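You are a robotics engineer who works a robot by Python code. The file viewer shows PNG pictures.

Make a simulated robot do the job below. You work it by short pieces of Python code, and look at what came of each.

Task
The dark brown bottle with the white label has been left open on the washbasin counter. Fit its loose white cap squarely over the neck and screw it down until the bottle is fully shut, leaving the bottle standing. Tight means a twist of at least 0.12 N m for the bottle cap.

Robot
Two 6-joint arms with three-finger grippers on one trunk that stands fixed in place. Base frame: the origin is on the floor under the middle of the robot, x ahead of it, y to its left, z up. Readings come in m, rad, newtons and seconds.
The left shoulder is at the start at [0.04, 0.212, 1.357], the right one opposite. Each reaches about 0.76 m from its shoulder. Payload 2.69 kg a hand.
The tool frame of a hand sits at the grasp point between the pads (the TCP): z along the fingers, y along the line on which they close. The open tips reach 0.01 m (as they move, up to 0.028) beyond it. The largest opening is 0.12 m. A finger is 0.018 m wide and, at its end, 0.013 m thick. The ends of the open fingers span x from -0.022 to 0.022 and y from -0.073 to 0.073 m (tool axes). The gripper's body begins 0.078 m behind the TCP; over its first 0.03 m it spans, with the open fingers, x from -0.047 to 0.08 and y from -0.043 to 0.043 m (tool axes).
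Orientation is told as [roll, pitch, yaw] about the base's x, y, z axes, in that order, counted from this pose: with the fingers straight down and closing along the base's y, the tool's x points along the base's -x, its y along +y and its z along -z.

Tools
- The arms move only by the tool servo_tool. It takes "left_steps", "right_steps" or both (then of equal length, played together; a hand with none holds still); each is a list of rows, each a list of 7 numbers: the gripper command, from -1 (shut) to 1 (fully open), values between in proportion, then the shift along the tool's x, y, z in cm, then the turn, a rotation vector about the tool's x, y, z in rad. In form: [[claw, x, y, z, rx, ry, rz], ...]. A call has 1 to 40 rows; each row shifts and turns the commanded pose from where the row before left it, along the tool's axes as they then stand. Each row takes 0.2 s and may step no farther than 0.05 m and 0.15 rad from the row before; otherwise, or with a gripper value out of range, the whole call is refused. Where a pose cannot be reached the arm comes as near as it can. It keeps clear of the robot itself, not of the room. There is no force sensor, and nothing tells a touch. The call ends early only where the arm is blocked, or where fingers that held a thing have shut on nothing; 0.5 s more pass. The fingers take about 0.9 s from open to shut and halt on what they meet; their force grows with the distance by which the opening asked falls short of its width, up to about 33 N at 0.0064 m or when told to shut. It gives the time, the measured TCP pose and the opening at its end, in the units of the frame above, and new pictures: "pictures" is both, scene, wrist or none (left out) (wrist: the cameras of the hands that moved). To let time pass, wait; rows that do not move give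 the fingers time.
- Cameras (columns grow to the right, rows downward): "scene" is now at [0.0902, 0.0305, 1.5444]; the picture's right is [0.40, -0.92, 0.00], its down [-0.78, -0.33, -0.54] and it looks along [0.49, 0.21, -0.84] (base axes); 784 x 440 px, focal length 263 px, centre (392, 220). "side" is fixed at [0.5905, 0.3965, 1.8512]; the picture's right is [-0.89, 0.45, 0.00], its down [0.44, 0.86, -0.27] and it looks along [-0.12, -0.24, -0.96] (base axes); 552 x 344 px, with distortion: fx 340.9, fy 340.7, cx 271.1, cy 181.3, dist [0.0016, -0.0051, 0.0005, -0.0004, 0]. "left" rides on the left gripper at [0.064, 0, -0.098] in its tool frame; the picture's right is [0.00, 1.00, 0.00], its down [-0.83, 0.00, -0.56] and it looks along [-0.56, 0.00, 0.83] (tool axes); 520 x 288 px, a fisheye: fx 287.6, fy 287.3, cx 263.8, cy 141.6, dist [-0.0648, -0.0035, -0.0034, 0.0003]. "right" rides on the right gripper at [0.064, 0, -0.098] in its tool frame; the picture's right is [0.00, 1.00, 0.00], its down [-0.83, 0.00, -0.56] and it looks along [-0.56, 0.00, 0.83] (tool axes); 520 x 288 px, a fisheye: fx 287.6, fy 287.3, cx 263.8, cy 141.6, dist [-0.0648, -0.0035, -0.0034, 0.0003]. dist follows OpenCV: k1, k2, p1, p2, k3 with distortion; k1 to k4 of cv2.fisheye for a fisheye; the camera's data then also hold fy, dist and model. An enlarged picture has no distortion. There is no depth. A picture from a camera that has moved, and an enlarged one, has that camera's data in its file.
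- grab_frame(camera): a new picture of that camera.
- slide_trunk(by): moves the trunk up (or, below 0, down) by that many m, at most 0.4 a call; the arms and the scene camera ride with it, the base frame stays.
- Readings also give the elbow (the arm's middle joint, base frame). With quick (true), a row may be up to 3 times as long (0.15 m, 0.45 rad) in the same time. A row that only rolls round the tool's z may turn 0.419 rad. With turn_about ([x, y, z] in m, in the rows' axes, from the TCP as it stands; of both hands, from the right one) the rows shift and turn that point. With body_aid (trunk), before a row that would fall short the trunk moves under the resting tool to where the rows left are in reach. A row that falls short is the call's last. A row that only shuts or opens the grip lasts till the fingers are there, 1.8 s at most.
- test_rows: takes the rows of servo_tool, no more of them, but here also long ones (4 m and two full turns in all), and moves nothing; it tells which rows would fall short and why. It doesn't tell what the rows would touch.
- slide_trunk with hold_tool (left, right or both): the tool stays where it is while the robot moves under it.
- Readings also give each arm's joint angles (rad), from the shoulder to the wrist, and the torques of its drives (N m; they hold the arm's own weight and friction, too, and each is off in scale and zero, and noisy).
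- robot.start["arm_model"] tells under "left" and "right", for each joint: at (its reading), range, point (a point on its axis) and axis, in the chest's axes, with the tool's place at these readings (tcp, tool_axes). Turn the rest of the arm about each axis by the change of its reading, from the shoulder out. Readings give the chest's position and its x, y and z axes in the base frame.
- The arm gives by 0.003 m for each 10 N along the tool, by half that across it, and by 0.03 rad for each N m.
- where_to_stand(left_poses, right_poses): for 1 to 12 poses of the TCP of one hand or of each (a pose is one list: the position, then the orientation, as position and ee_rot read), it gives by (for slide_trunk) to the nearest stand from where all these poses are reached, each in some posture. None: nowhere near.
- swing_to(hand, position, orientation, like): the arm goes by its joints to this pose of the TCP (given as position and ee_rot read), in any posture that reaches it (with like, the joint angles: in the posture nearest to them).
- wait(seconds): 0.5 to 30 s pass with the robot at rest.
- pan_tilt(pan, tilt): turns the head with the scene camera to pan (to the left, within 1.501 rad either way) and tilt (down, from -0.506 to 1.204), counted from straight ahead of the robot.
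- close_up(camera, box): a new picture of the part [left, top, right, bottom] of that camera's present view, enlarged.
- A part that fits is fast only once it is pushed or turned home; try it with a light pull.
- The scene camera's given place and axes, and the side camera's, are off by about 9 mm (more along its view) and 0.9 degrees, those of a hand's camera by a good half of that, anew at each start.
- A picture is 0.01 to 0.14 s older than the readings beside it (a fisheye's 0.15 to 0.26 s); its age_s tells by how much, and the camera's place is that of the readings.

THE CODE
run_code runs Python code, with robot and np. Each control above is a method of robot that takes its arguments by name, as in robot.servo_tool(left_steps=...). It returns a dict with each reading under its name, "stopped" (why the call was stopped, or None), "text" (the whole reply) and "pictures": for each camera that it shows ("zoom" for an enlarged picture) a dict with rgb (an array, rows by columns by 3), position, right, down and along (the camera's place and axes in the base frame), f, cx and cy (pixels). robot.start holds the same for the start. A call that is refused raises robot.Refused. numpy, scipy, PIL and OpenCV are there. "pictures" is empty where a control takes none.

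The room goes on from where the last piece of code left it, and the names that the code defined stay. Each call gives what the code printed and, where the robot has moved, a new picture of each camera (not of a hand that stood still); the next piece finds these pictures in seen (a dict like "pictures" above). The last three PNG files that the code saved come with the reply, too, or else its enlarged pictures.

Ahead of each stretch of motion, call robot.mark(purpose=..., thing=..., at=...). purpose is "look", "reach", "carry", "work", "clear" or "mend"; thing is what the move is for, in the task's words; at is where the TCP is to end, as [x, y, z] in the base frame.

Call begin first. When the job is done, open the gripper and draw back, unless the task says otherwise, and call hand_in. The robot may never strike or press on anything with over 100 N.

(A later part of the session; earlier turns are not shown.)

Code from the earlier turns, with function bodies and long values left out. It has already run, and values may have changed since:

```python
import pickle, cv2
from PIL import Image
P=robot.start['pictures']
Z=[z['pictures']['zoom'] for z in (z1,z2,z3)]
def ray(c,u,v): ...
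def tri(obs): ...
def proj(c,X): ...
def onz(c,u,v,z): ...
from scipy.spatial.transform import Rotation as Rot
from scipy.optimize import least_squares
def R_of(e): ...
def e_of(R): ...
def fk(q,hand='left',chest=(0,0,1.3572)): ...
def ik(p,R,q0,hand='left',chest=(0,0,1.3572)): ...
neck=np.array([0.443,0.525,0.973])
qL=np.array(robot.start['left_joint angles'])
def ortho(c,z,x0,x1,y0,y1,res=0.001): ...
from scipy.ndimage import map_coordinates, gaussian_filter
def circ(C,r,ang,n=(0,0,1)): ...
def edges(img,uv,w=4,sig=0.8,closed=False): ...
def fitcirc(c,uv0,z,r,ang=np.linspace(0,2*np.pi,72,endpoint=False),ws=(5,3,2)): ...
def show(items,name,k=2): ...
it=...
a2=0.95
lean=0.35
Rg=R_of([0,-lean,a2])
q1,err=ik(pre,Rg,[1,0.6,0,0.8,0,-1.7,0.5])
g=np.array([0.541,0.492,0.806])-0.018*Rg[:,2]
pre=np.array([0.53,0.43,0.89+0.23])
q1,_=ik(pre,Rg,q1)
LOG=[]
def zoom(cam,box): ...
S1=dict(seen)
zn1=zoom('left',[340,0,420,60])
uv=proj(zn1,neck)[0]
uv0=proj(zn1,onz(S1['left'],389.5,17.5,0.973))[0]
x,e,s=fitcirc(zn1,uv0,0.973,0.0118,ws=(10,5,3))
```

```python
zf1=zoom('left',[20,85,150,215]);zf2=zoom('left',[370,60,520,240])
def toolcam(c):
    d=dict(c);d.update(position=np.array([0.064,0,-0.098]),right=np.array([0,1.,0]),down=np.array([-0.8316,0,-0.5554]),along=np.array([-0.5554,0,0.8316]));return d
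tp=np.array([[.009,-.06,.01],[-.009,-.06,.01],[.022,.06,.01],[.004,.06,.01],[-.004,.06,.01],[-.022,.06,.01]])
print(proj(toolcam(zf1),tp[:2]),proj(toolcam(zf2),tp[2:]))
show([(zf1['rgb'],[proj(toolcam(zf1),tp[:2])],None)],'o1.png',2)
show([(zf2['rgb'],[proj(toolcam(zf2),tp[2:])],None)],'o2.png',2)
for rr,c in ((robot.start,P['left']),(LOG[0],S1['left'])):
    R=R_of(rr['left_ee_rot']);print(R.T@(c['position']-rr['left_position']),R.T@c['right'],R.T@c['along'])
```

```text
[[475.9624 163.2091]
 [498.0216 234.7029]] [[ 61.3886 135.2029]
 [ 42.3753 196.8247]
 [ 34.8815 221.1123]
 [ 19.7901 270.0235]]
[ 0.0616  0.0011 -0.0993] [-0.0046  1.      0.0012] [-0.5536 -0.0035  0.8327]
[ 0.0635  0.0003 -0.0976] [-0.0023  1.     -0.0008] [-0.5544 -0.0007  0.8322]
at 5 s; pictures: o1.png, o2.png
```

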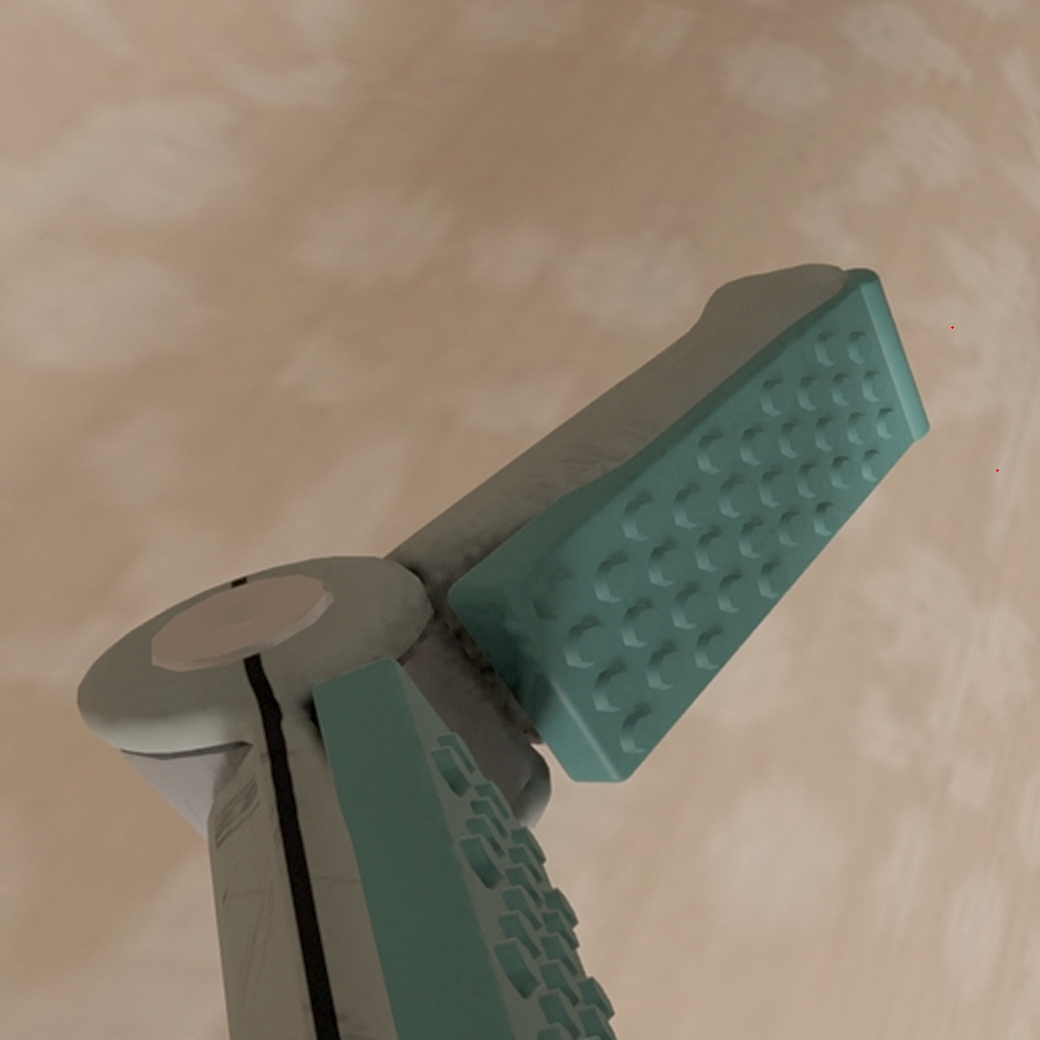

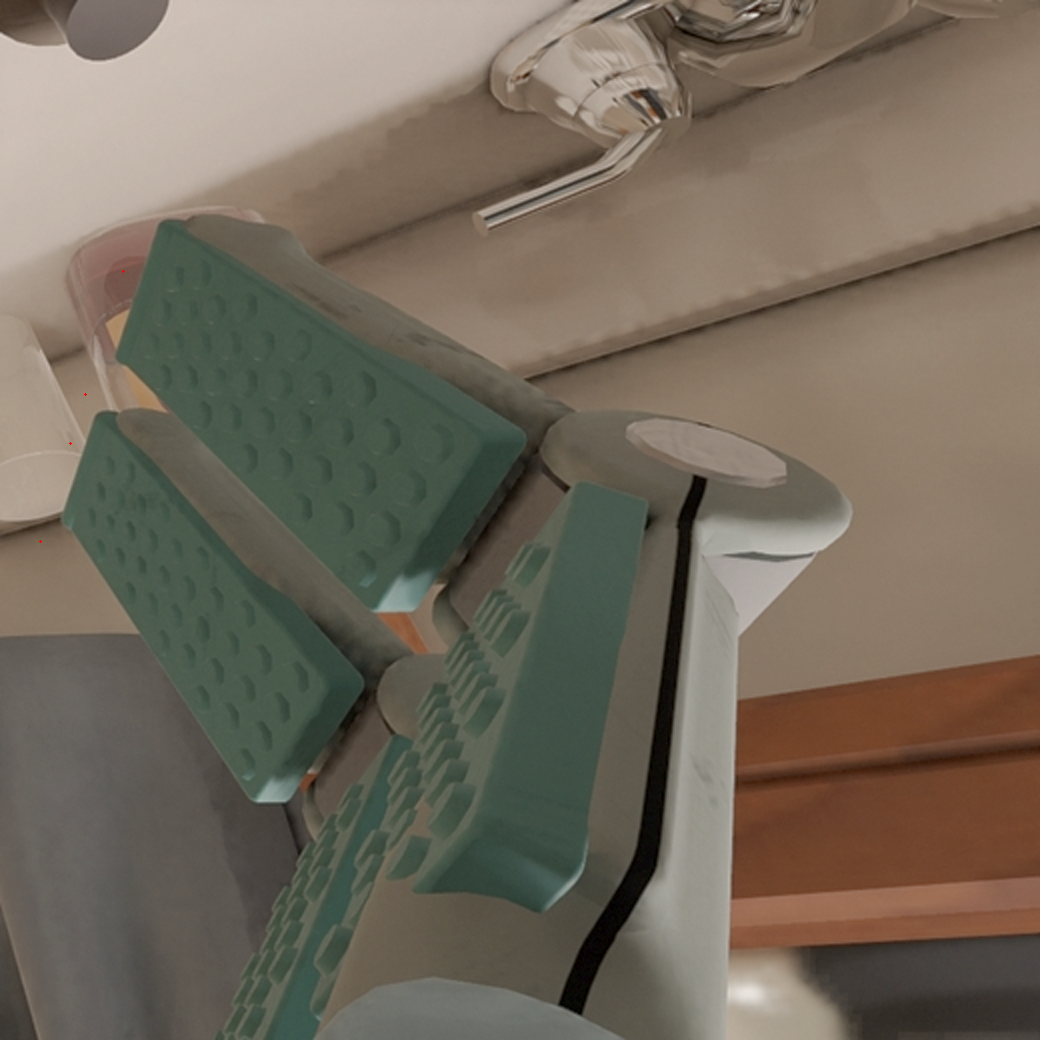

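```python
CR=np.array([[0,1.,0],[-0.8316,0,-0.5554],[-0.5554,0,0.8316]]).T  # cam axes in tool
CP=np.array([0.064,0,-0.098])
def camR(c): 
    M=np.stack([c['right'],c['down'],c['along']],1);u,_,v=np.linalg.svd(M);return u@v
def setcam(c,p,M):
    d=dict(c);d.update(position=p,right=M[:,0],down=M[:,1],along=M[:,2]);return d
def corr(c,e):
    M=camR(c);return setcam(c,c['position']+M@e[:3],M@Rot.from_rotvec(e[3:]).as_matrix())
def handcam(c,p,R,e): return corr(setcam(c,p+R@CP,R@CR),e)
def pose_est(rr,c=None):
    ps=[np.array(rr['left_position'])];Rs=[R_of(rr['left_ee_rot'])]
    if c is not None:
        R=camR(c)@CR.T;Rs.append(R);ps.append(c['position']-R@CP)
    return np.mean(ps,0),Rot.from_matrix(np.array(Rs)).mean().as_matrix()
def rays(c,e):
    d=np.outer((e[:,0]-c['cx'])/c['f'],c['right'])+np.outer((e[:,1]-c['cy'])/c['f'],c['down'])+c['along'];return d
def circres(c,e,C,r,n=np.array([0,0,1.])):
    d=rays(c,e);t=((C-c['position'])@n)/(d@n);W=c['position']+d*t[:,None]
    return (np.linalg.norm(W-C,axis=1)-r)/t*c['f']
TIPS=[(zf1,tp[:2],np.array([[878,272],[930,428]])/2),(zf2,tp[2:],np.array([[160,221],[116,358],[97,413],[61,521]])/2)]
POSES=[pose_est(robot.start,P['left']),pose_est(LOG[0],S1['left'])]
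CO=[]  # (camkey, cam, what, edge pts)
for key,c,a,b in zip(('scene','side',0),Z,[(454,205),(119,200),(119.5,332)],[(234.5,132),(379.5,182),(318.5,386)]):
    CO.append((key,c,'neck',fitcirc(c,b,0.973,0.0118)[1]))
    CO.append((key,c,'cap',fitcirc(c,(120,199.3) if key=='side' else a,0.814,0.0161,ws=(1.5,1.5) if key=='side' else (5,3,2))[1]))
CO.append((1,zn1,'neck',e))
def bundle():
    n=len(POSES)
    def un(x): return dict(h=x[:6],scene=x[6:12],side=x[12:18],neck=x[18:22],cap=x[22:26],capb=np.r_[x[22:24],x[26],x[25]],dp=x[27:].reshape(n,6))
    def cam(U,key,c):
        if isinstance(key,str): return corr(c,U[key])
        p,R=POSES[key];d=U['dp'][key];return handcam(c,p+d[:3],Rot.from_rotvec(d[3:]).as_matrix()@R,U['h'])
    def f(x):
        U=un(x);r=[U['h']/np.r_[.003,.003,.005,[.006]*3],U['scene']/np.r_[.005,.005,.009,[.01]*3],U['side']/np.r_[.005,.005,.009,[.01]*3],(U['dp']/np.r_[[.0007]*3,[.0025]*3]).ravel()]
        for c,X,uv in TIPS: r.append(((proj(handcam(c,np.zeros(3),np.eye(3),U['h']),X)-uv)/c['f']*.12/.0008).ravel())
        for key,c,w,e in CO: r.append(np.clip(circres(cam(U,key,c),e,U[w][:3],U[w][3]),-1e3,1e3)/np.sqrt(len(e))/.2)
        return np.concatenate(r)
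    x0=np.r_[np.zeros(18),.445,.52,.97,.0118,.541,.49,.812,.0161,.785,np.zeros(6*n)]
    def f0(x):
        U=un(x);r=[f(x)[:18+6*n+12]]
        for key,c,w,e in CO:
            if w!='capb': r.append((proj(cam(U,key,c),U[w][:3])[0]-e.mean(0))/3)
        return np.r_[np.concatenate(r),(x-x0)[[21,25,26]]*1e4]
    x1=least_squares(f0,x0,x_scale=1e-3).x
    s=least_squares(f,x1,x_scale=1e-3);sd=np.sqrt(np.diag(np.linalg.pinv(s.jac.T@s.jac)))
    return un(s.x),un(sd),s.cost
U,SD,cost=bundle()
for k in U: print(k,U[k],SD[k] if k!='dp' else '')
print(cost)
for c,X,uv in TIPS: print(proj(handcam(c,np.zeros(3),np.eye(3),U['h']),X)-uv)
A=np.linspace(0,2*np.pi,40)
cs=corr(Z[0],U['scene']);ch=handcam(Z[2],POSES[0][0]+U['dp'][0][:3],Rot.from_rotvec(U['dp'][0][3:]).as_matrix()@POSES[0][1],U['h'])
show([(c['rgb'],[proj(c,circ(U['cap'][:3]-[0,0,h],U['cap'][3],A)) for h in (0,.025,.03)],b) for c,b in ((cs,(410,170,510,270)),(ch,(65,265,165,365)))],'o.png',6)
```

```text
h [ 0.0012  0.0032  0.0106 -0.0049  0.0027 -0.0053] [0.0006 0.0005 0.0006 0.0039 0.0034 0.0036]
scene [ 0.0064 -0.0032  0.0114 -0.0094  0.0045  0.0166] [0.0038 0.0036 0.0037 0.0037 0.0038 0.0065]
side [-0.0028 -0.0021  0.0038 -0.0029 -0.0113 -0.0055] [0.004  0.0042 0.0049 0.0043 0.0055 0.007 ]
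neck [0.4526 0.5211 0.9654 0.0118] [0.001  0.0011 0.0019 0.0001]
cap [0.5529 0.4918 0.8025 0.0161] [0.0016 0.0015 0.0035 0.0001]
capb [ 0.5529  0.4918 -8.1841  0.0161] [0.0016 0.0015 0.     0.0001]
dp [[-0.0001  0.0005  0.0001 -0.     -0.0008  0.0008]
 [-0.     -0.0003 -0.0001 -0.0005 -0.0001  0.0004]] 
14.537961820190462
[[ 0.8555 -0.9245]
 [ 1.6072  1.1893]]
[[-0.3286  0.0353]
 [-1.3177  0.9821]
 [-0.766   0.5137]
 [-0.5969  0.3783]]
at 5 s; pictures: o.png
```

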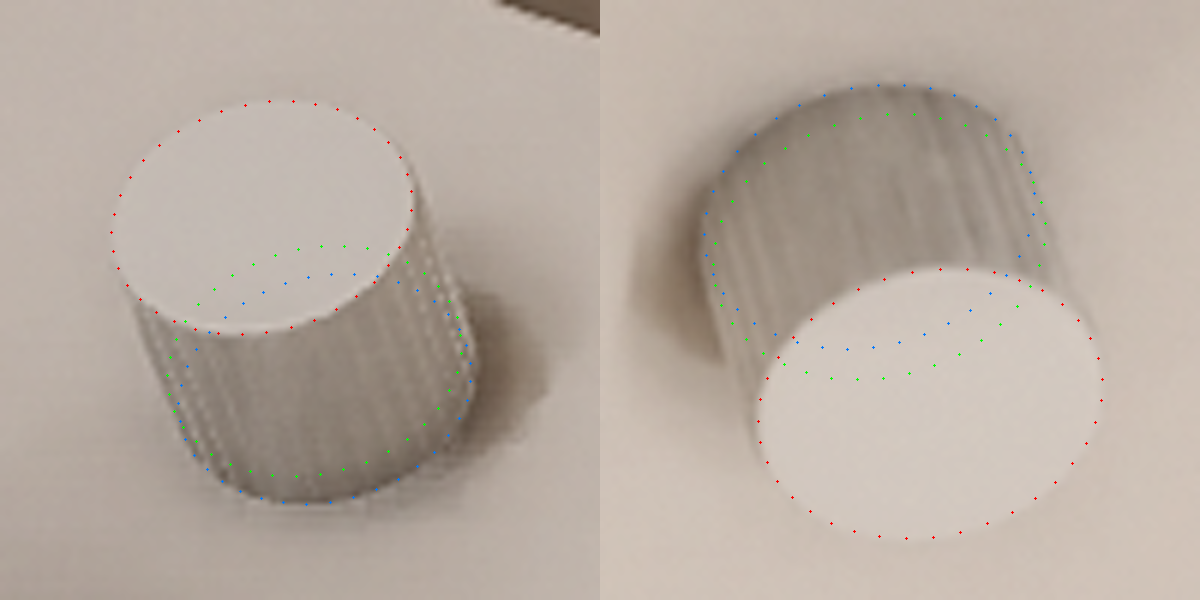

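```python
CMD=[pre.copy(),Rg.copy()]
def claw(w): return float(np.clip(w/0.06-1,-1,1))
def mkrows(poses,claws):
    p,R=CMD;rows=[]
    for (p2,R2),c in zip(poses,np.broadcast_to(claws,len(poses))):
        rows.append([float(c),*(100*R.T@(p2-p)).tolist(),*Rot.from_matrix(R.T@R2).as_rotvec().tolist()]);p,R=p2,R2
    return rows
def ease(n): t=np.arange(1,n+1)/n;return 0.35*t+0.65*(3*t**2-2*t**3)
def line(p2,R2,n,start=None):
    p,R=start or CMD;rv=Rot.from_matrix(R2@R.T).as_rotvec()
    return [(p+(np.array(p2)-p)*s,Rot.from_rotvec(rv*s).as_matrix()@R) for s in ease(n)]
def rep(r):
    print('t',r['t'],'stopped',r['stopped'],'pos',r['left_position'],'rot',r['left_ee_rot'],'w',r['left_width'],'chest',r['chest position'])
    print('  err mm',1000*(np.array(r['left_position'])-CMD[0]),'rot',Rot.from_matrix(R_of(r['left_ee_rot'])@CMD[1].T).as_rotvec())
    print('  q',r['left_joint angles'],'tau',r['left_joint torques']);LOG.append(r)
def go(poses,claws,**k):
    r=robot.servo_tool(left_steps=mkrows(poses,claws),**k);CMD[:]=[poses[-1][0].copy(),poses[-1][1].copy()];rep(r);return r
def trunk(by):
    r=robot.slide_trunk(by=by);CMD[0]=CMD[0]+[0,0,by];rep(r);return r
g=U['cap'][:3]-[0,0,0.009]-0.017*Rg[:,2]
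print(g,ik(g,Rg,q1,chest=(0,0,1.3572-.23)))
robot.mark(purpose='reach',thing='white cap',at=g.tolist())
r=go(line(g-0.05*Rg[:,2]+[0,0,.23],Rg,4),claw(0.064))
if not r['stopped'] and r['left_width']<0.075:
    zn2=zoom('left',[350,10,450,90]);POSES.append(pose_est(r,zn2))
    r=trunk(-0.23)
```

```text
[0.5495 0.487  0.8094] (array([ 1.0349,  0.4377,  0.    ,  0.6123,  0.0238, -1.3964,  0.5993]), np.float64(1.4804927367416304e-10))
t 5.8 stopped None pos [0.54, 0.4742, 1.0866] rot [0.001, -0.346, 0.948] w 0.0638 chest [0.0001, 0.0005, 1.3573]
  err mm [0.4269 1.1122 0.1971] rot [-0.0027  0.0031 -0.0017]
  q [0.984, 0.45, 0.0, 0.916, 0.047, -1.656, 0.613] tau [16.38, 5.47, 0.17, 6.98, -0.36, 0.29, 0.07]
t 9.1 stopped None pos [0.5393, 0.4742, 0.8569] rot [0.001, -0.349, 0.952] w 0.0638 chest [-0.0004, -0.0003, 1.1287]
  err mm [-0.2731  1.1122  0.4971] rot [-0.0003  0.0013  0.0023]
  q [0.979, 0.45, 0.0, 0.923, 0.049, -1.656, 0.614] tau [16.03, 4.75, 0.25, 6.86, -0.28, 0.43, 0.03]
at 9 s; pictures: scene, right, left, side, 028_zoom.png
```

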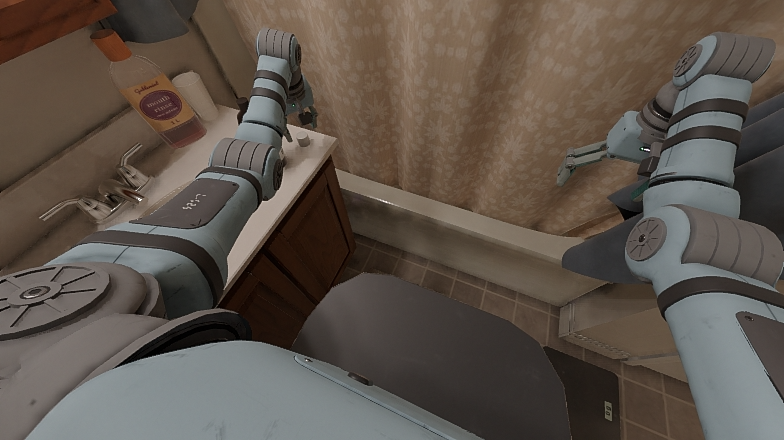

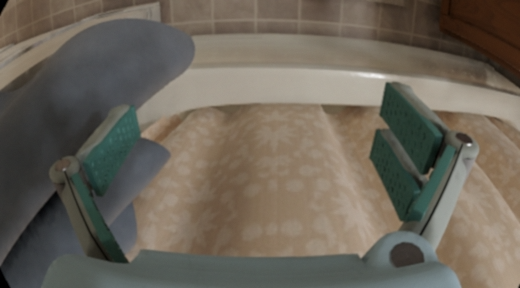

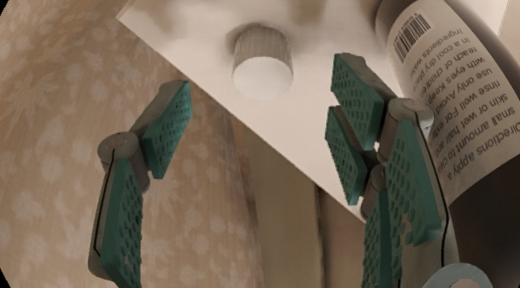

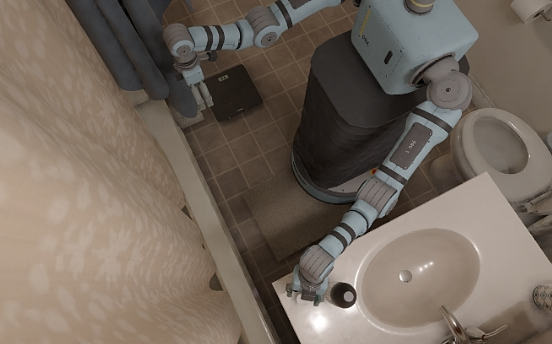

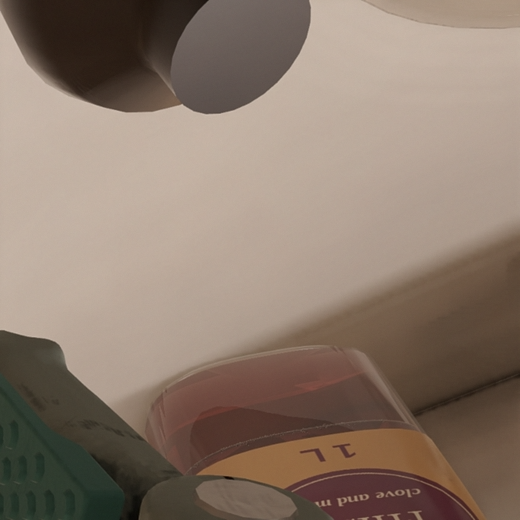

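```python
S2=dict(seen)
zc1=zoom('left',[212,10,312,110]);POSES.append(pose_est(r,zc1))
zs2=zoom('scene',[250,95,370,165])
def edgefit(c,C,rad,ws=(14,6,3),ang=np.linspace(0,2*np.pi,90,endpoint=False)):
    uv=proj(c,circ(C,rad,ang));H,W=c['rgb'].shape[:2]
    x,e,s=fitcirc(c,proj(c,C)[0],C[2],rad,ang=ang,ws=ws)
    res=circres(c,e,np.r_[x[:2],C[2]],x[2]);e=e[(abs(res)<1.2)&(e[:,1]>2)&(e[:,1]<H-3)]
    print(x,s,len(e));return e
c2=handcam(zn2,*POSES[2],U['h']);e2=edgefit(c2,U['neck'][:3],U['neck'][3])
c3=handcam(zc1,*POSES[3],U['h']);e3=edgefit(c3,U['cap'][:3],U['cap'][3],ws=(25,10,4))
c4=corr(zs2,U['scene']);e4=edgefit(c4,U['cap'][:3],U['cap'][3],ws=(5,3,2))
show([(c2['rgb'],[e2,proj(c2,circ(U['neck'][:3],U['neck'][3],A))],(100,0,400,200)),(c3['rgb'],[e3,proj(c3,circ(U['cap'][:3],U['cap'][3],A))],None),(c4['rgb'],[e4,proj(c4,circ(U['cap'][:3],U['cap'][3],A))],(200,100,550,400))],'o.png',2)
```

```text
[0.4529 0.5225 0.012 ] 0.00010080884715378656 62
[0.5534 0.4936 0.017 ] 0.00012705588821674472 71
[0.5527 0.4924 0.0168] 0.0004283240266961032 43
at 9 s; pictures: none, as the robot has not moved
```

View /workdir/runs/start0/o.png

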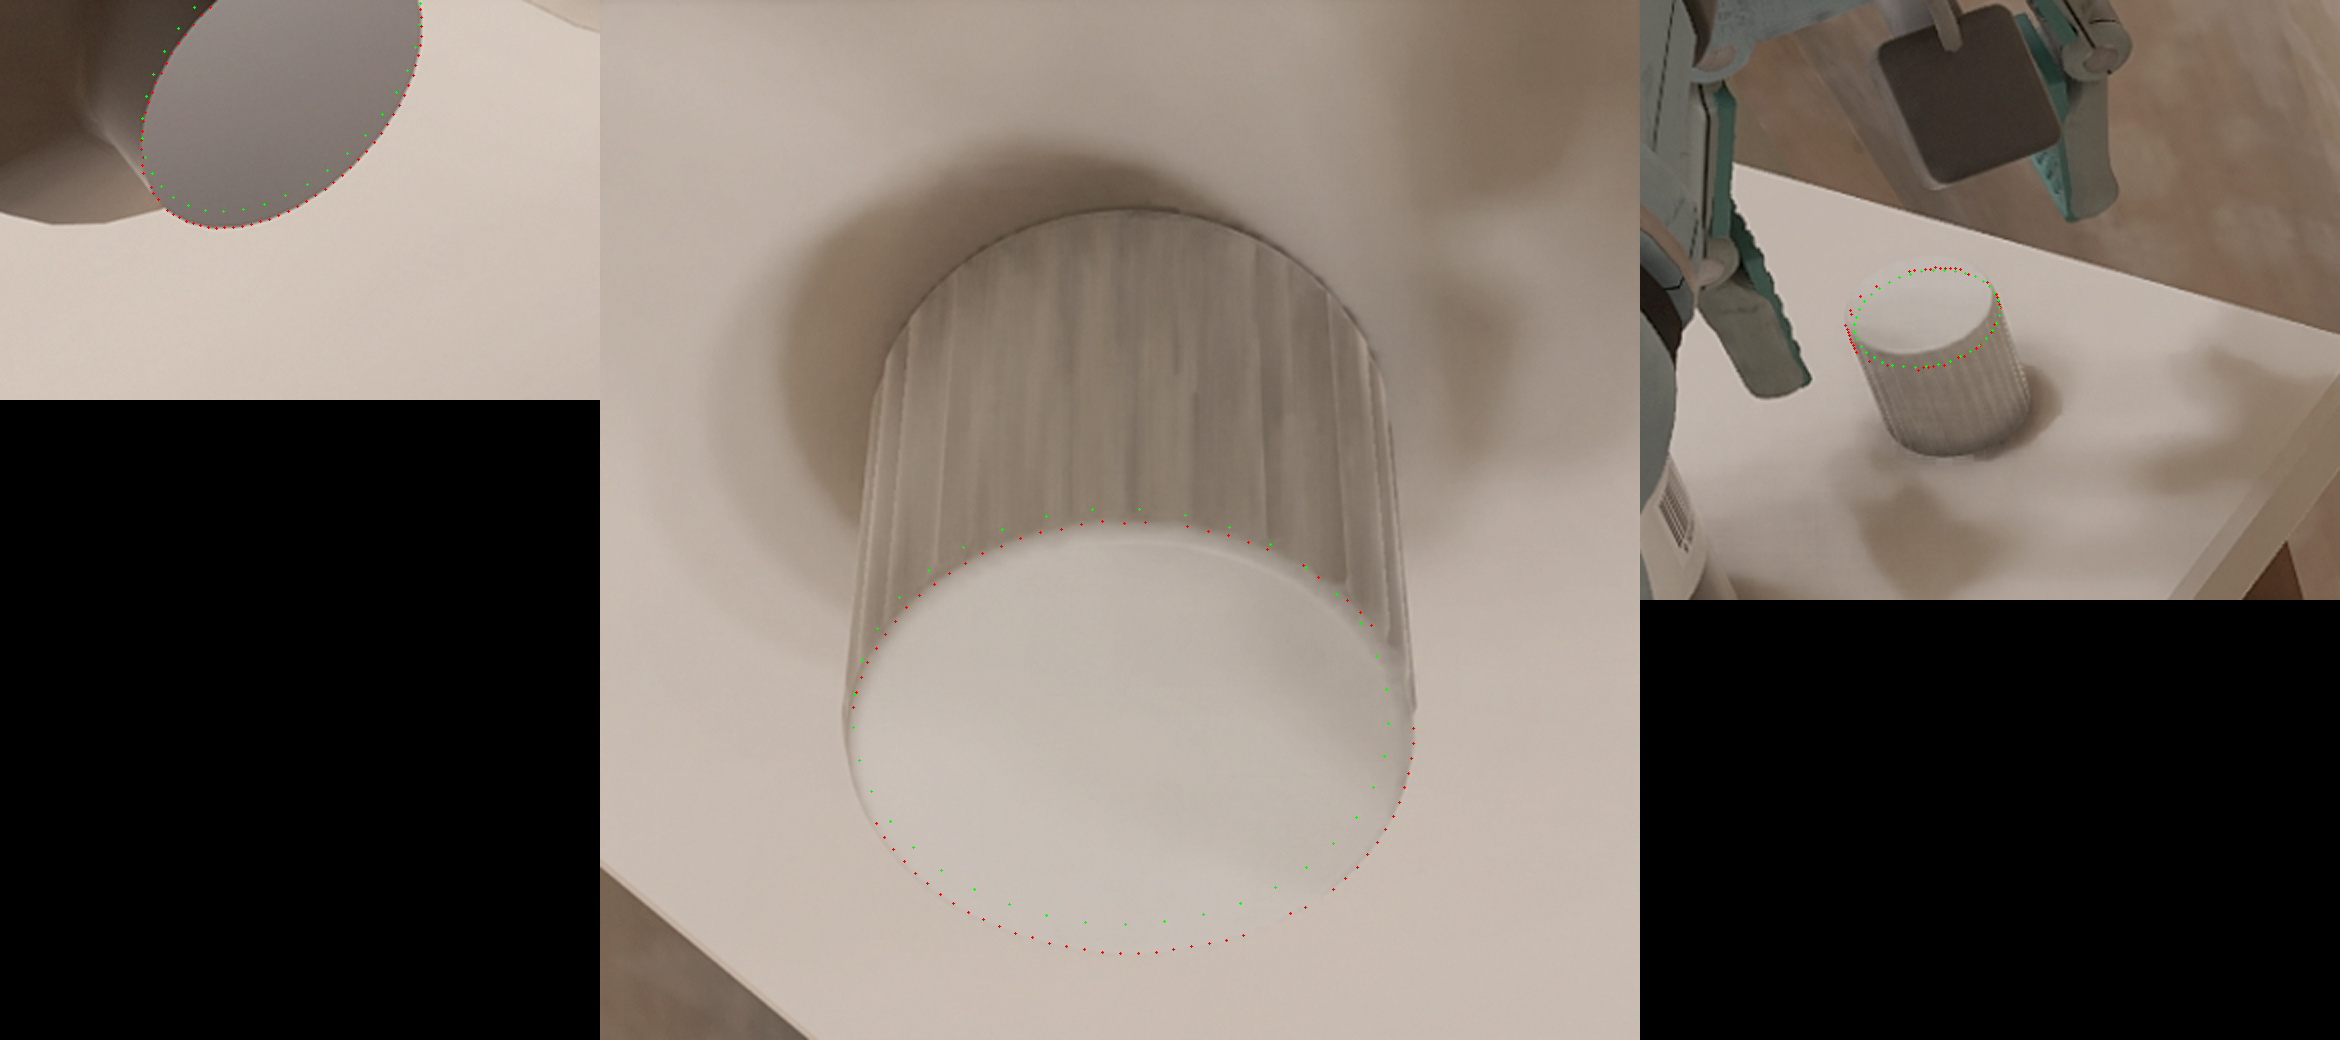

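```python
e4=edgefit(c4,U['cap'][:3]+[0,0,.004],U['cap'][3],ws=(4,3,2))
CO+=[(2,zn2,'neck',e2),(3,zc1,'cap',e3),('scene',zs2,'cap',e4)]
U,SD,cost=bundle()
for k in U: print(k,U[k],SD[k] if k!='dp' else '')
print(cost)
def hc(c,i): return handcam(c,POSES[i][0]+U['dp'][i][:3],Rot.from_rotvec(U['dp'][i][3:]).as_matrix()@POSES[i][1],U['h'])
c3=hc(zc1,3);c4=corr(zs2,U['scene'])
show([(c['rgb'],[proj(c,circ(U['cap'][:3]-[0,0,h],U['cap'][3],A)) for h in (0,.028,.03)],b) for c,b in ((c3,None),(c4,(250,180,450,380)))],'o3.png',2)
```

```text
[0.5524 0.4924 0.0161] 0.00017498676502538562 88
h [ 0.0013  0.0031  0.0105 -0.0062  0.0025 -0.005 ] [0.0005 0.0004 0.0006 0.0024 0.0027 0.0027]
scene [ 0.006  -0.0013  0.0171 -0.0063  0.0018  0.022 ] [0.0027 0.0028 0.0014 0.0023 0.0026 0.0041]
side [-0.0084  0.0017  0.0108  0.0021 -0.0005  0.0021] [0.0035 0.004  0.0037 0.0039 0.0043 0.0064]
neck [0.4526 0.5197 0.968  0.0117] [0.0006 0.0007 0.001  0.    ]
cap [0.5501 0.4893 0.8098 0.016 ] [0.0007 0.0008 0.001  0.0001]
capb [ 0.5501  0.4893 -8.1906  0.016 ] [0.0007 0.0008 0.     0.0001]
dp [[ 0.0003  0.0004  0.0006 -0.0002 -0.0026 -0.0008]
 [-0.0002 -0.0004  0.0003  0.0001  0.0007  0.0007]
 [-0.0009 -0.0007 -0.0007 -0.0017  0.0004  0.0013]
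 [ 0.0005  0.0009 -0.     -0.0002 -0.0003  0.    ]] 
27.577704562288094
at 9 s; pictures: o3.png
```

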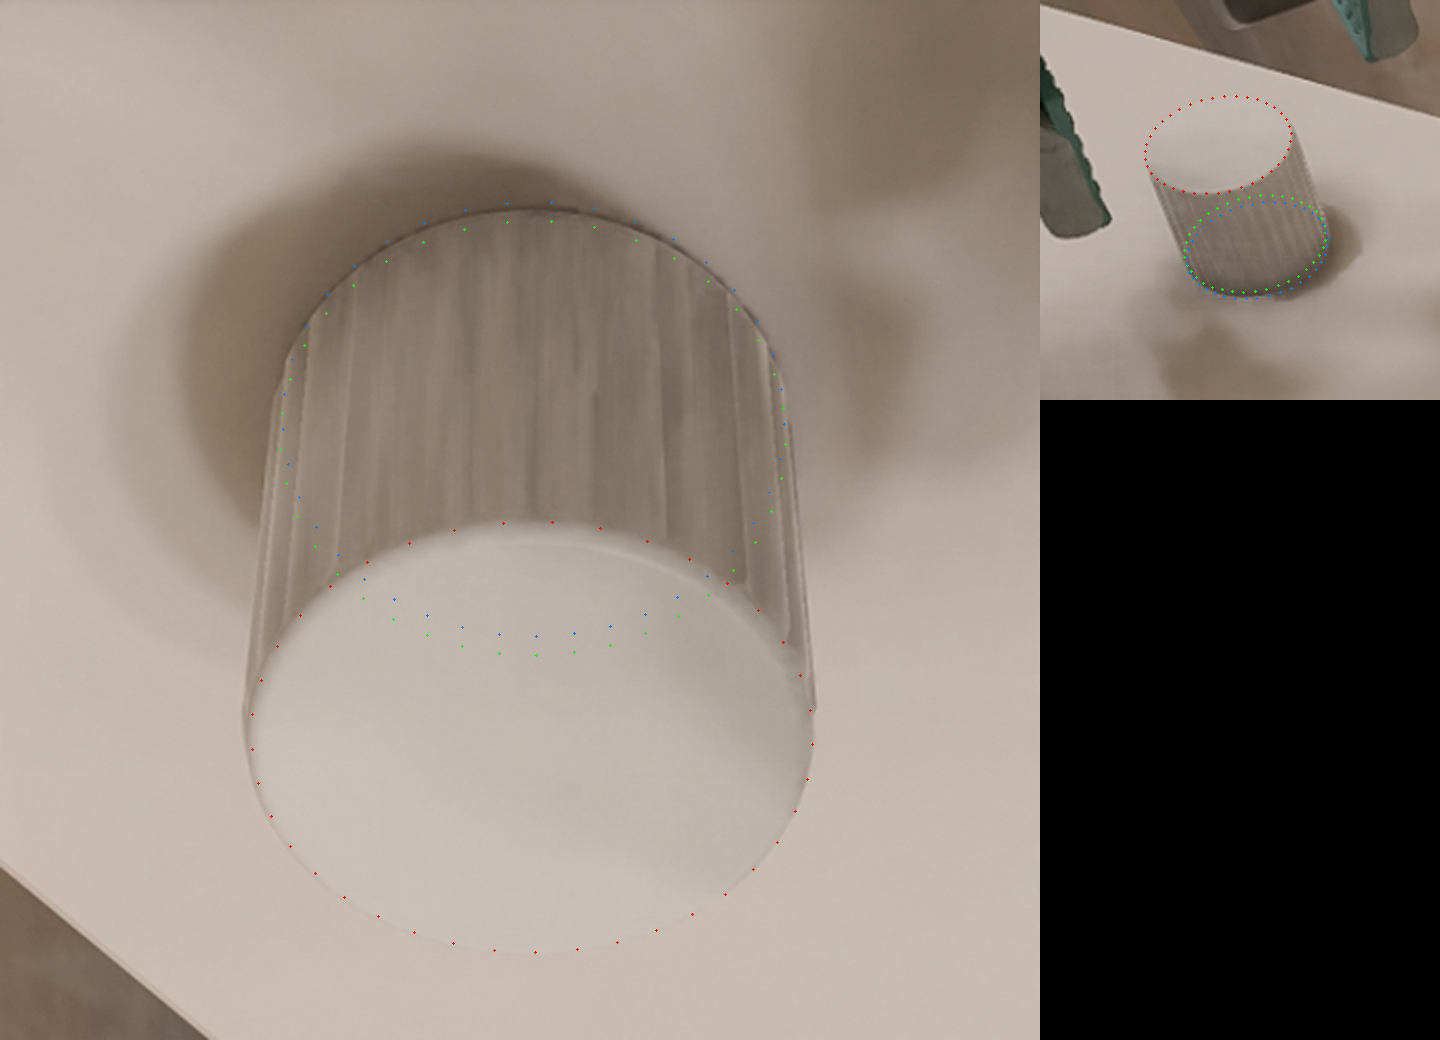

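```python
off=POSES[3][0]+U['dp'][3][:3]-CMD[0];print(off)
g=U['cap'][:3]-[0,0,0.008]-0.0185*Rg[:,2]-off
robot.mark(purpose='reach',thing='white cap',at=g.tolist())
ps=line(g,Rg,5)+[(g,Rg)]
r=go(ps,[claw(.06),claw(.056),claw(.052),claw(.048),claw(.048),-1])
zc2=zoom('left',[190,30,330,170]);POSES.append(pose_est(r,zc2))
```

```text
[0.0009 0.0007 0.0009]
t 11.5 stopped None pos [0.5458, 0.4842, 0.8181] rot [0.001, -0.349, 0.951] w 0.0321 chest [-0.0001, -0.0002, 1.1287]
  err mm [ 0.295   0.7603 -0.1747] rot [-0.0003  0.0013  0.0013]
  q [0.993, 0.442, 0.0, 0.728, 0.038, -1.473, 0.609] tau [17.05, 4.62, 0.39, 7.52, -0.34, 0.36, 0.03]
at 12 s; pictures: scene, left, side, 034_zoom.png
```

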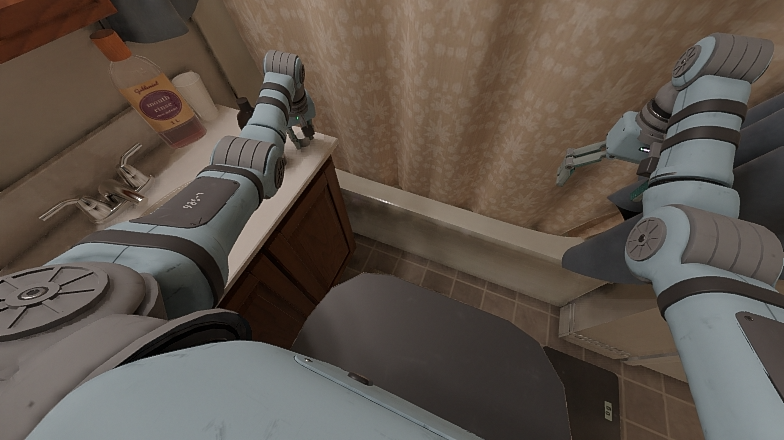

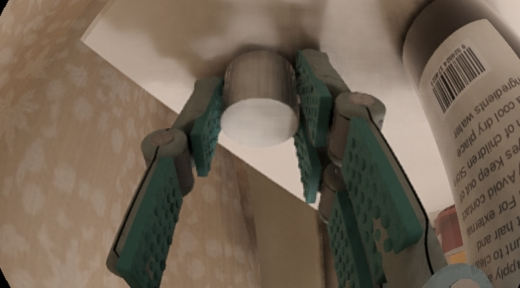

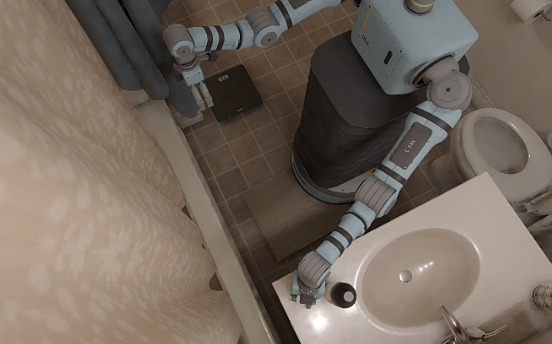

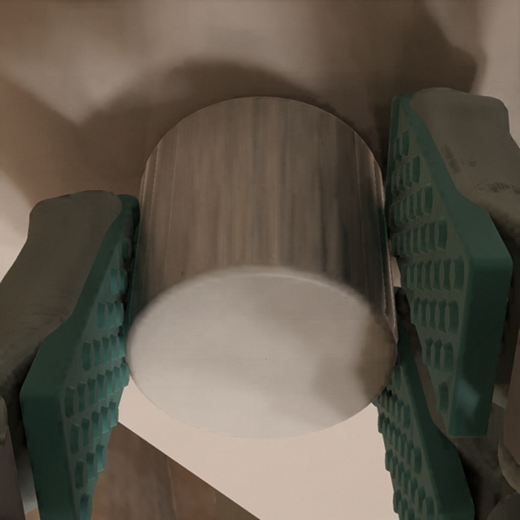

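```python
pg,RG=POSES[4]
capT=Rg.T@(U['cap'][:3]-pg);nT=Rg.T@np.array([0,0,1.]);print(capT,nT)
NK=U['neck'][:3].copy()
for dz in (-.06,-.08,-.10):
    ch=(0,0,1.3572+dz);print('dz',dz)
    print(' above cap',ik(np.r_[g[:2],1.02],Rg,q1,chest=ch))
    for a,h in ((0.95,.054),(1.3,.054),(1.3,.006),(0.95,.006),(0.5,.006),(0,.006),(-.4,.006)):
        R=R_of([0,-lean,a]);p=NK+[0,0,h]-R@capT
        q,err=ik(p,R,q1,chest=ch);print(' ',a,h,q,round(err,4))
    for h in (0.0,0.05):
        q,err=ik(NK+[0,0,h],R_of([0,0,.66]),q1,chest=ch);print('  straight',h,q,round(err,4))
c=handcam(P['left'],np.zeros(3),np.eye(3),U['h'])
for gap in (0,.015,.025,.035):
    uv=proj(c,circ(capT-nT*(.029+gap),.0117 if gap else .0163,A,nT));print(gap,uv.min(0),uv.max(0))
```

```text
[-0.0034 -0.0001  0.0093] [-0.3429  0.     -0.9394]
dz -0.06
 above cap (array([ 1.0243,  0.4539,  0.    ,  0.7998,  0.0382, -1.5745,  0.5954]), np.float64(2.294773770803778e-10))
  0.95 0.054 [ 0.6289  0.7409  0.      1.4151  0.4112 -1.8309  0.7291] 0.0
  1.3 0.054 [ 0.7276  0.6437  0.      1.3098  0.2063 -1.906   0.9835] 0.0
  1.3 0.006 [ 0.6504  0.6166  0.      1.2442  0.2002 -1.7703  1.0089] 0.0
  0.95 0.006 [ 0.5477  0.7063  0.      1.3528  0.3884 -1.6944  0.7359] 0.0
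  0.5 0.006 [ 0.4613  0.8234  0.      1.3767  0.6479 -1.5657  0.3312] 0.0
  0 0.006 [ 0.47    0.8953  0.      1.2502  0.8906 -1.4889 -0.2492] 0.0
  -0.4 0.006 [ 0.5959  0.8829  0.      1.0294  0.9664 -1.5395 -0.7962] 0.0
  straight 0.0 [ 0.9938  0.6498  0.      0.5721  0.3378 -1.6596  0.1242] 0.0
  straight 0.05 [ 1.0268  0.6765  0.      0.7134  0.3418 -1.8285  0.1486] 0.0
dz -0.08
 above cap (array([ 1.0517,  0.4587,  0.    ,  0.8297,  0.0331, -1.6294,  0.5853]), np.float64(2.428876885766488e-12))
  0.95 0.054 [ 0.6715  0.7502  0.      1.4304  0.4134 -1.8856  0.7199] 0.0
  1.3 0.054 [ 0.7679  0.6509  0.      1.3258  0.2015 -1.9583  0.9674] 0.0
  1.3 0.006 [ 0.6791  0.6295  0.      1.2764  0.2054 -1.8286  1.0003] 0.0
  0.95 0.006 [ 0.5778  0.7227  0.      1.3833  0.4004 -1.7522  0.7354] 0.0
  0.5 0.006 [ 0.4902  0.8444  0.      1.4068  0.6651 -1.6201  0.3418] 0.0
  0 0.006 [ 0.4955  0.9183  0.      1.2823  0.9053 -1.539  -0.2281] 0.0
  -0.4 0.006 [ 0.6179  0.9036  0.      1.0669  0.9755 -1.5893 -0.7681] 0.0
  straight 0.0 [ 0.9976  0.6623  0.      0.6441  0.3449 -1.7342  0.1385] 0.0
  straight 0.05 [ 1.0577  0.6829  0.      0.7413  0.3317 -1.8834  0.1491] 0.0
dz -0.1
 above cap (array([ 1.0848,  0.4619,  0.    ,  0.8491,  0.0247, -1.6788,  0.5736]), np.float64(4.2501758427369694e-14))
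  0.95 0.054 [ 0.7191  0.7559  0.      1.4397  0.4102 -1.9391  0.7065] 0.0
  1.3 0.054 [ 0.8125  0.6555  0.      1.335   0.1917 -2.0071  0.9476] 0.0002
  1.3 0.006 [ 0.7127  0.6402  0.      1.3016  0.2069 -1.8844  0.9889] 0.0
  0.95 0.006 [ 0.6133  0.7363  0.      1.4073  0.4089 -1.8087  0.7316] 0.0
  0.5 0.006 [ 0.5252  0.8622  0.      1.4306  0.6791 -1.6746  0.3484] 0.0
  0 0.006 [ 0.5279  0.9377  0.      1.3074  0.9168 -1.5902 -0.2114] 0.0
  -0.4 0.006 [ 0.6478  0.9209  0.      1.096   0.9807 -1.6398 -0.745 ] 0.0
  straight 0.0 [ 1.0145  0.6724  0.      0.6944  0.3445 -1.7989  0.1466] 0.0
  straight 0.05 [ 1.0962  0.6867  0.      0.7572  0.3151 -1.933   0.1451] 0.0
0 [226.097   48.7848] [294.8811  99.9952]
0.015 [237.976   38.9276] [283.6106  74.3714]
0.025 [239.3028  28.6482] [282.675   63.0432]
0.035 [240.5283  19.5282] [281.8094  52.7946]
at 12 s; pictures: none, as the robot has not moved
```

```python
hov=NK+[0,0,.029+.030]-Rg@capT
robot.mark(purpose='carry',thing='white cap',at=(NK+[0,0,.008]-Rg@capT).tolist())
r=trunk(0.15)
def bez(pts,n):
    out=[]
    for s in ease(n):
        q=np.array(pts,float)
        while len(q)>1:q=q[:-1]*(1-s)+q[1:]*s
        out.append(q[0])
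    return out
if not r['stopped'] and r['left_width']>0.028:
    p0=CMD[0]
    path=bez([p0,np.r_[p0[:2],hov[2]],np.r_[(p0[:2]+hov[:2])/2,hov[2]+.015],hov],8)
    r=go([(p,Rg) for p in path],-1)
    zh=zoom('left',[180,5,340,165]);POSES.append(pose_est(r,zh))
```

```text
t 13.9 stopped None pos [0.546, 0.4844, 0.966] rot [0.002, -0.35, 0.948] w 0.0321 chest [0.0, -0.0, 1.2771]
  err mm [ 0.495   0.9603 -2.2747] rot [ 0.0011  0.0015 -0.0013]
  q [0.995, 0.442, 0.0, 0.724, 0.037, -1.471, 0.609] tau [17.42, 5.67, 0.23, 7.03, -0.29, 0.29, -0.01]
t 16.0 stopped None pos [0.4476, 0.5141, 1.0347] rot [0.0, -0.35, 0.948] w 0.0321 chest [-0.0001, 0.0007, 1.2758]
  err mm [-1.2575 -0.4745  0.0774] rot [ 0.    -0.    -0.002]
  q [0.679, 0.754, 0.0, 1.442, 0.417, -1.904, 0.721] tau [13.01, 8.88, 0.18, 4.88, -0.35, 0.28, -0.01]
at 16 s; pictures: scene, right, left, side, 038_zoom.png
```

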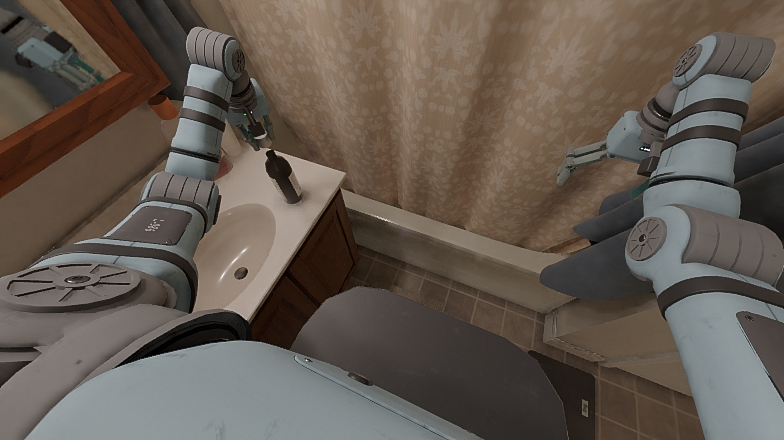

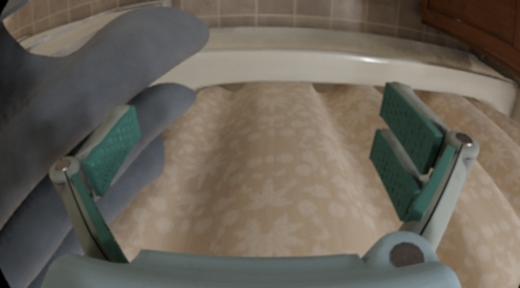

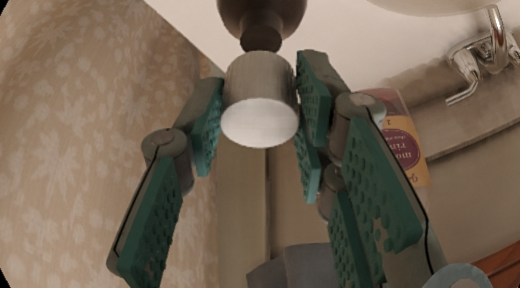

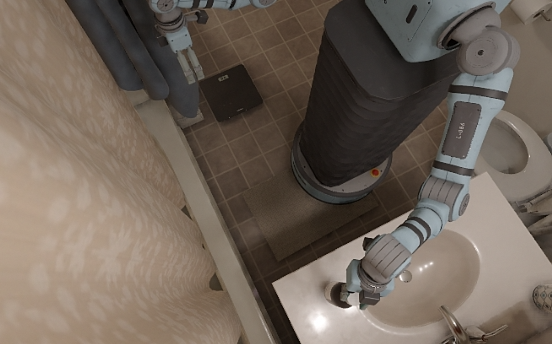

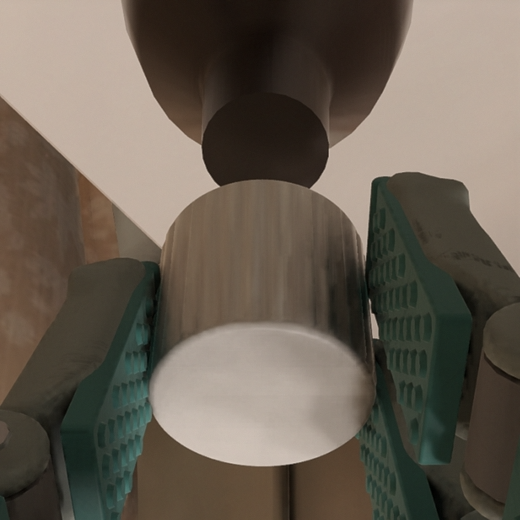

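```python
zh2=zoom('left',[215,2,305,92]);zsd=zoom('side',[300,265,392,325]);zsc=zoom('scene',[205,110,335,190])
c5=handcam(zh,*POSES[5],U['h']);c5b=handcam(zh2,*POSES[5],U['h']);p5,R5=POSES[5]
Cc=p5+R5@capT;nc=R5@nT
it=[]
for c,b in ((c5,(110,60,410,490)),(c5b,(110,60,410,490)),(corr(zsd,U['side']),(170,80,400,300)),(corr(zsc,U['scene']),(230,20,470,340))):
    it.append((c['rgb'],[proj(c,circ(Cc,.016,A,nc)),proj(c,circ(Cc-.029*nc,.0163,A,nc)),proj(c,circ(NK,.0117,A))],b))
show(it,'o4.png',2)
```

```text
at 16 s; pictures: none, as the robot has not moved
```

View /workdir/runs/start0/o4.png

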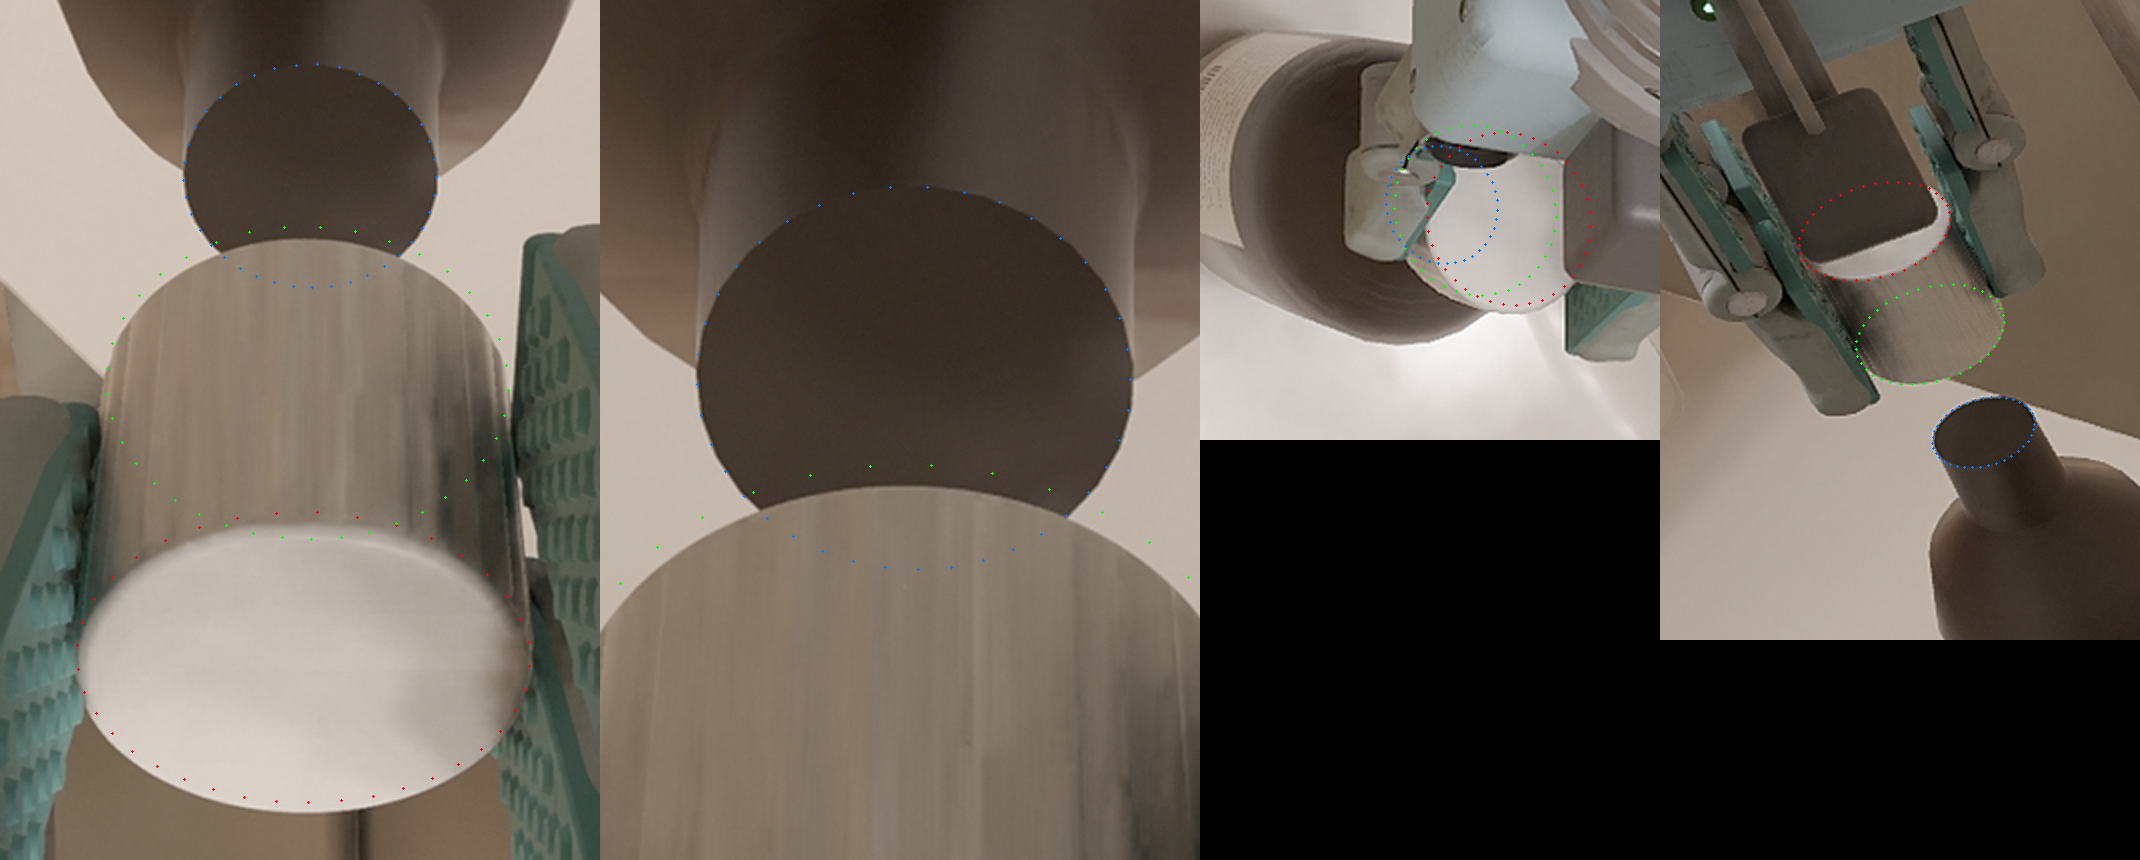

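```python
def grab(c,C,rad,n,ang,w):
    e,st=edges(c['rgb'],proj(c,circ(C,rad,ang,n)),w);return e[st>0]
full=np.linspace(0,2*np.pi,90,endpoint=False);front=a2+np.pi+np.linspace(-1.15,1.15,40)
en=grab(c5b,NK,.0117,(0,0,1),a2+np.pi+np.linspace(-2.1,2.1,70),4)
CO.append((5,zh2,'neck',en))
U,SD,cost=bundle();print(U['neck'],U['cap'],U['h'],U['dp'][5],cost)
NK=U['neck'][:3].copy();c5=hc(zh,5);c3=hc(zc1,3);csd=corr(zsd,U['side'])
# cap's lower rim as seen while it stood on the counter
eb=grab(c3,U['cap'][:3]-[0,0,.029],.0163,(0,0,1),front,4)
s=least_squares(lambda x:circres(c3,eb,U['cap'][:3]-[0,0,x[0]],x[1]),[.029,.0163],loss='soft_l1',x_scale=1e-3);hcap,rb=s.x;print('cap h, r',s.x)
x=np.r_[Cc+[.0005,.001,.0008],0,0]
for w in (6,3):
    n=np.r_[x[3:],1];n/=np.linalg.norm(n)
    et=grab(c5,x[:3],U['cap'][3],n,full,w);eb=grab(c5,x[:3]-hcap*n,rb,n,front,w)
    def f(x):
        n=np.r_[x[3:],1];n/=np.linalg.norm(n)
        return np.r_[circres(c5,et,x[:3],U['cap'][3],n),circres(c5,eb,x[:3]-hcap*n,rb,n)]
    s=least_squares(f,x,loss='soft_l1',f_scale=.5,x_scale=1e-3);x=s.x
    print(x,np.std(s.fun),'top-neck',1000*(x[:3]-NK),'bottom-neck',1000*(x[:3]-hcap*np.r_[x[3:],1]-NK))
xc=x;n=np.r_[x[3:],1];n/=np.linalg.norm(n)
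show([(c['rgb'],[proj(c,circ(x[:3],U['cap'][3],A,n)),proj(c,circ(x[:3]-hcap*n,rb,A,n)),proj(c,circ(NK,.0117,A)),proj(c,circ(NK-[0,0,.025],.0117,A))],b) for c,b in ((c5,(110,0,410,490)),(csd,(170,80,400,300)),(corr(zsc,U['scene']),(230,20,470,340)))],'o5.png',2)
```

```text
[0.4526 0.5197 0.9682 0.0117] [0.5501 0.4893 0.8099 0.016 ] [ 0.0013  0.0031  0.0105 -0.0063  0.0027 -0.0049] [ 0.0001  0.     -0.0002  0.     -0.0003 -0.    ] 28.741619874392157
cap h, r [0.0282 0.0165]
[ 0.4524  0.5195  1.028  -0.0061 -0.0018] 1.2665498937350783 top-neck [-0.1383 -0.1967 59.8591] bottom-neck [ 0.0335 -0.1446 31.6661]
[ 0.4523  0.5193  1.0281 -0.0072 -0.0008] 0.8142843716506931 top-neck [-0.2476 -0.3264 59.9704] bottom-neck [-0.0441 -0.304  31.7773]
at 16 s; pictures: o5.png
```

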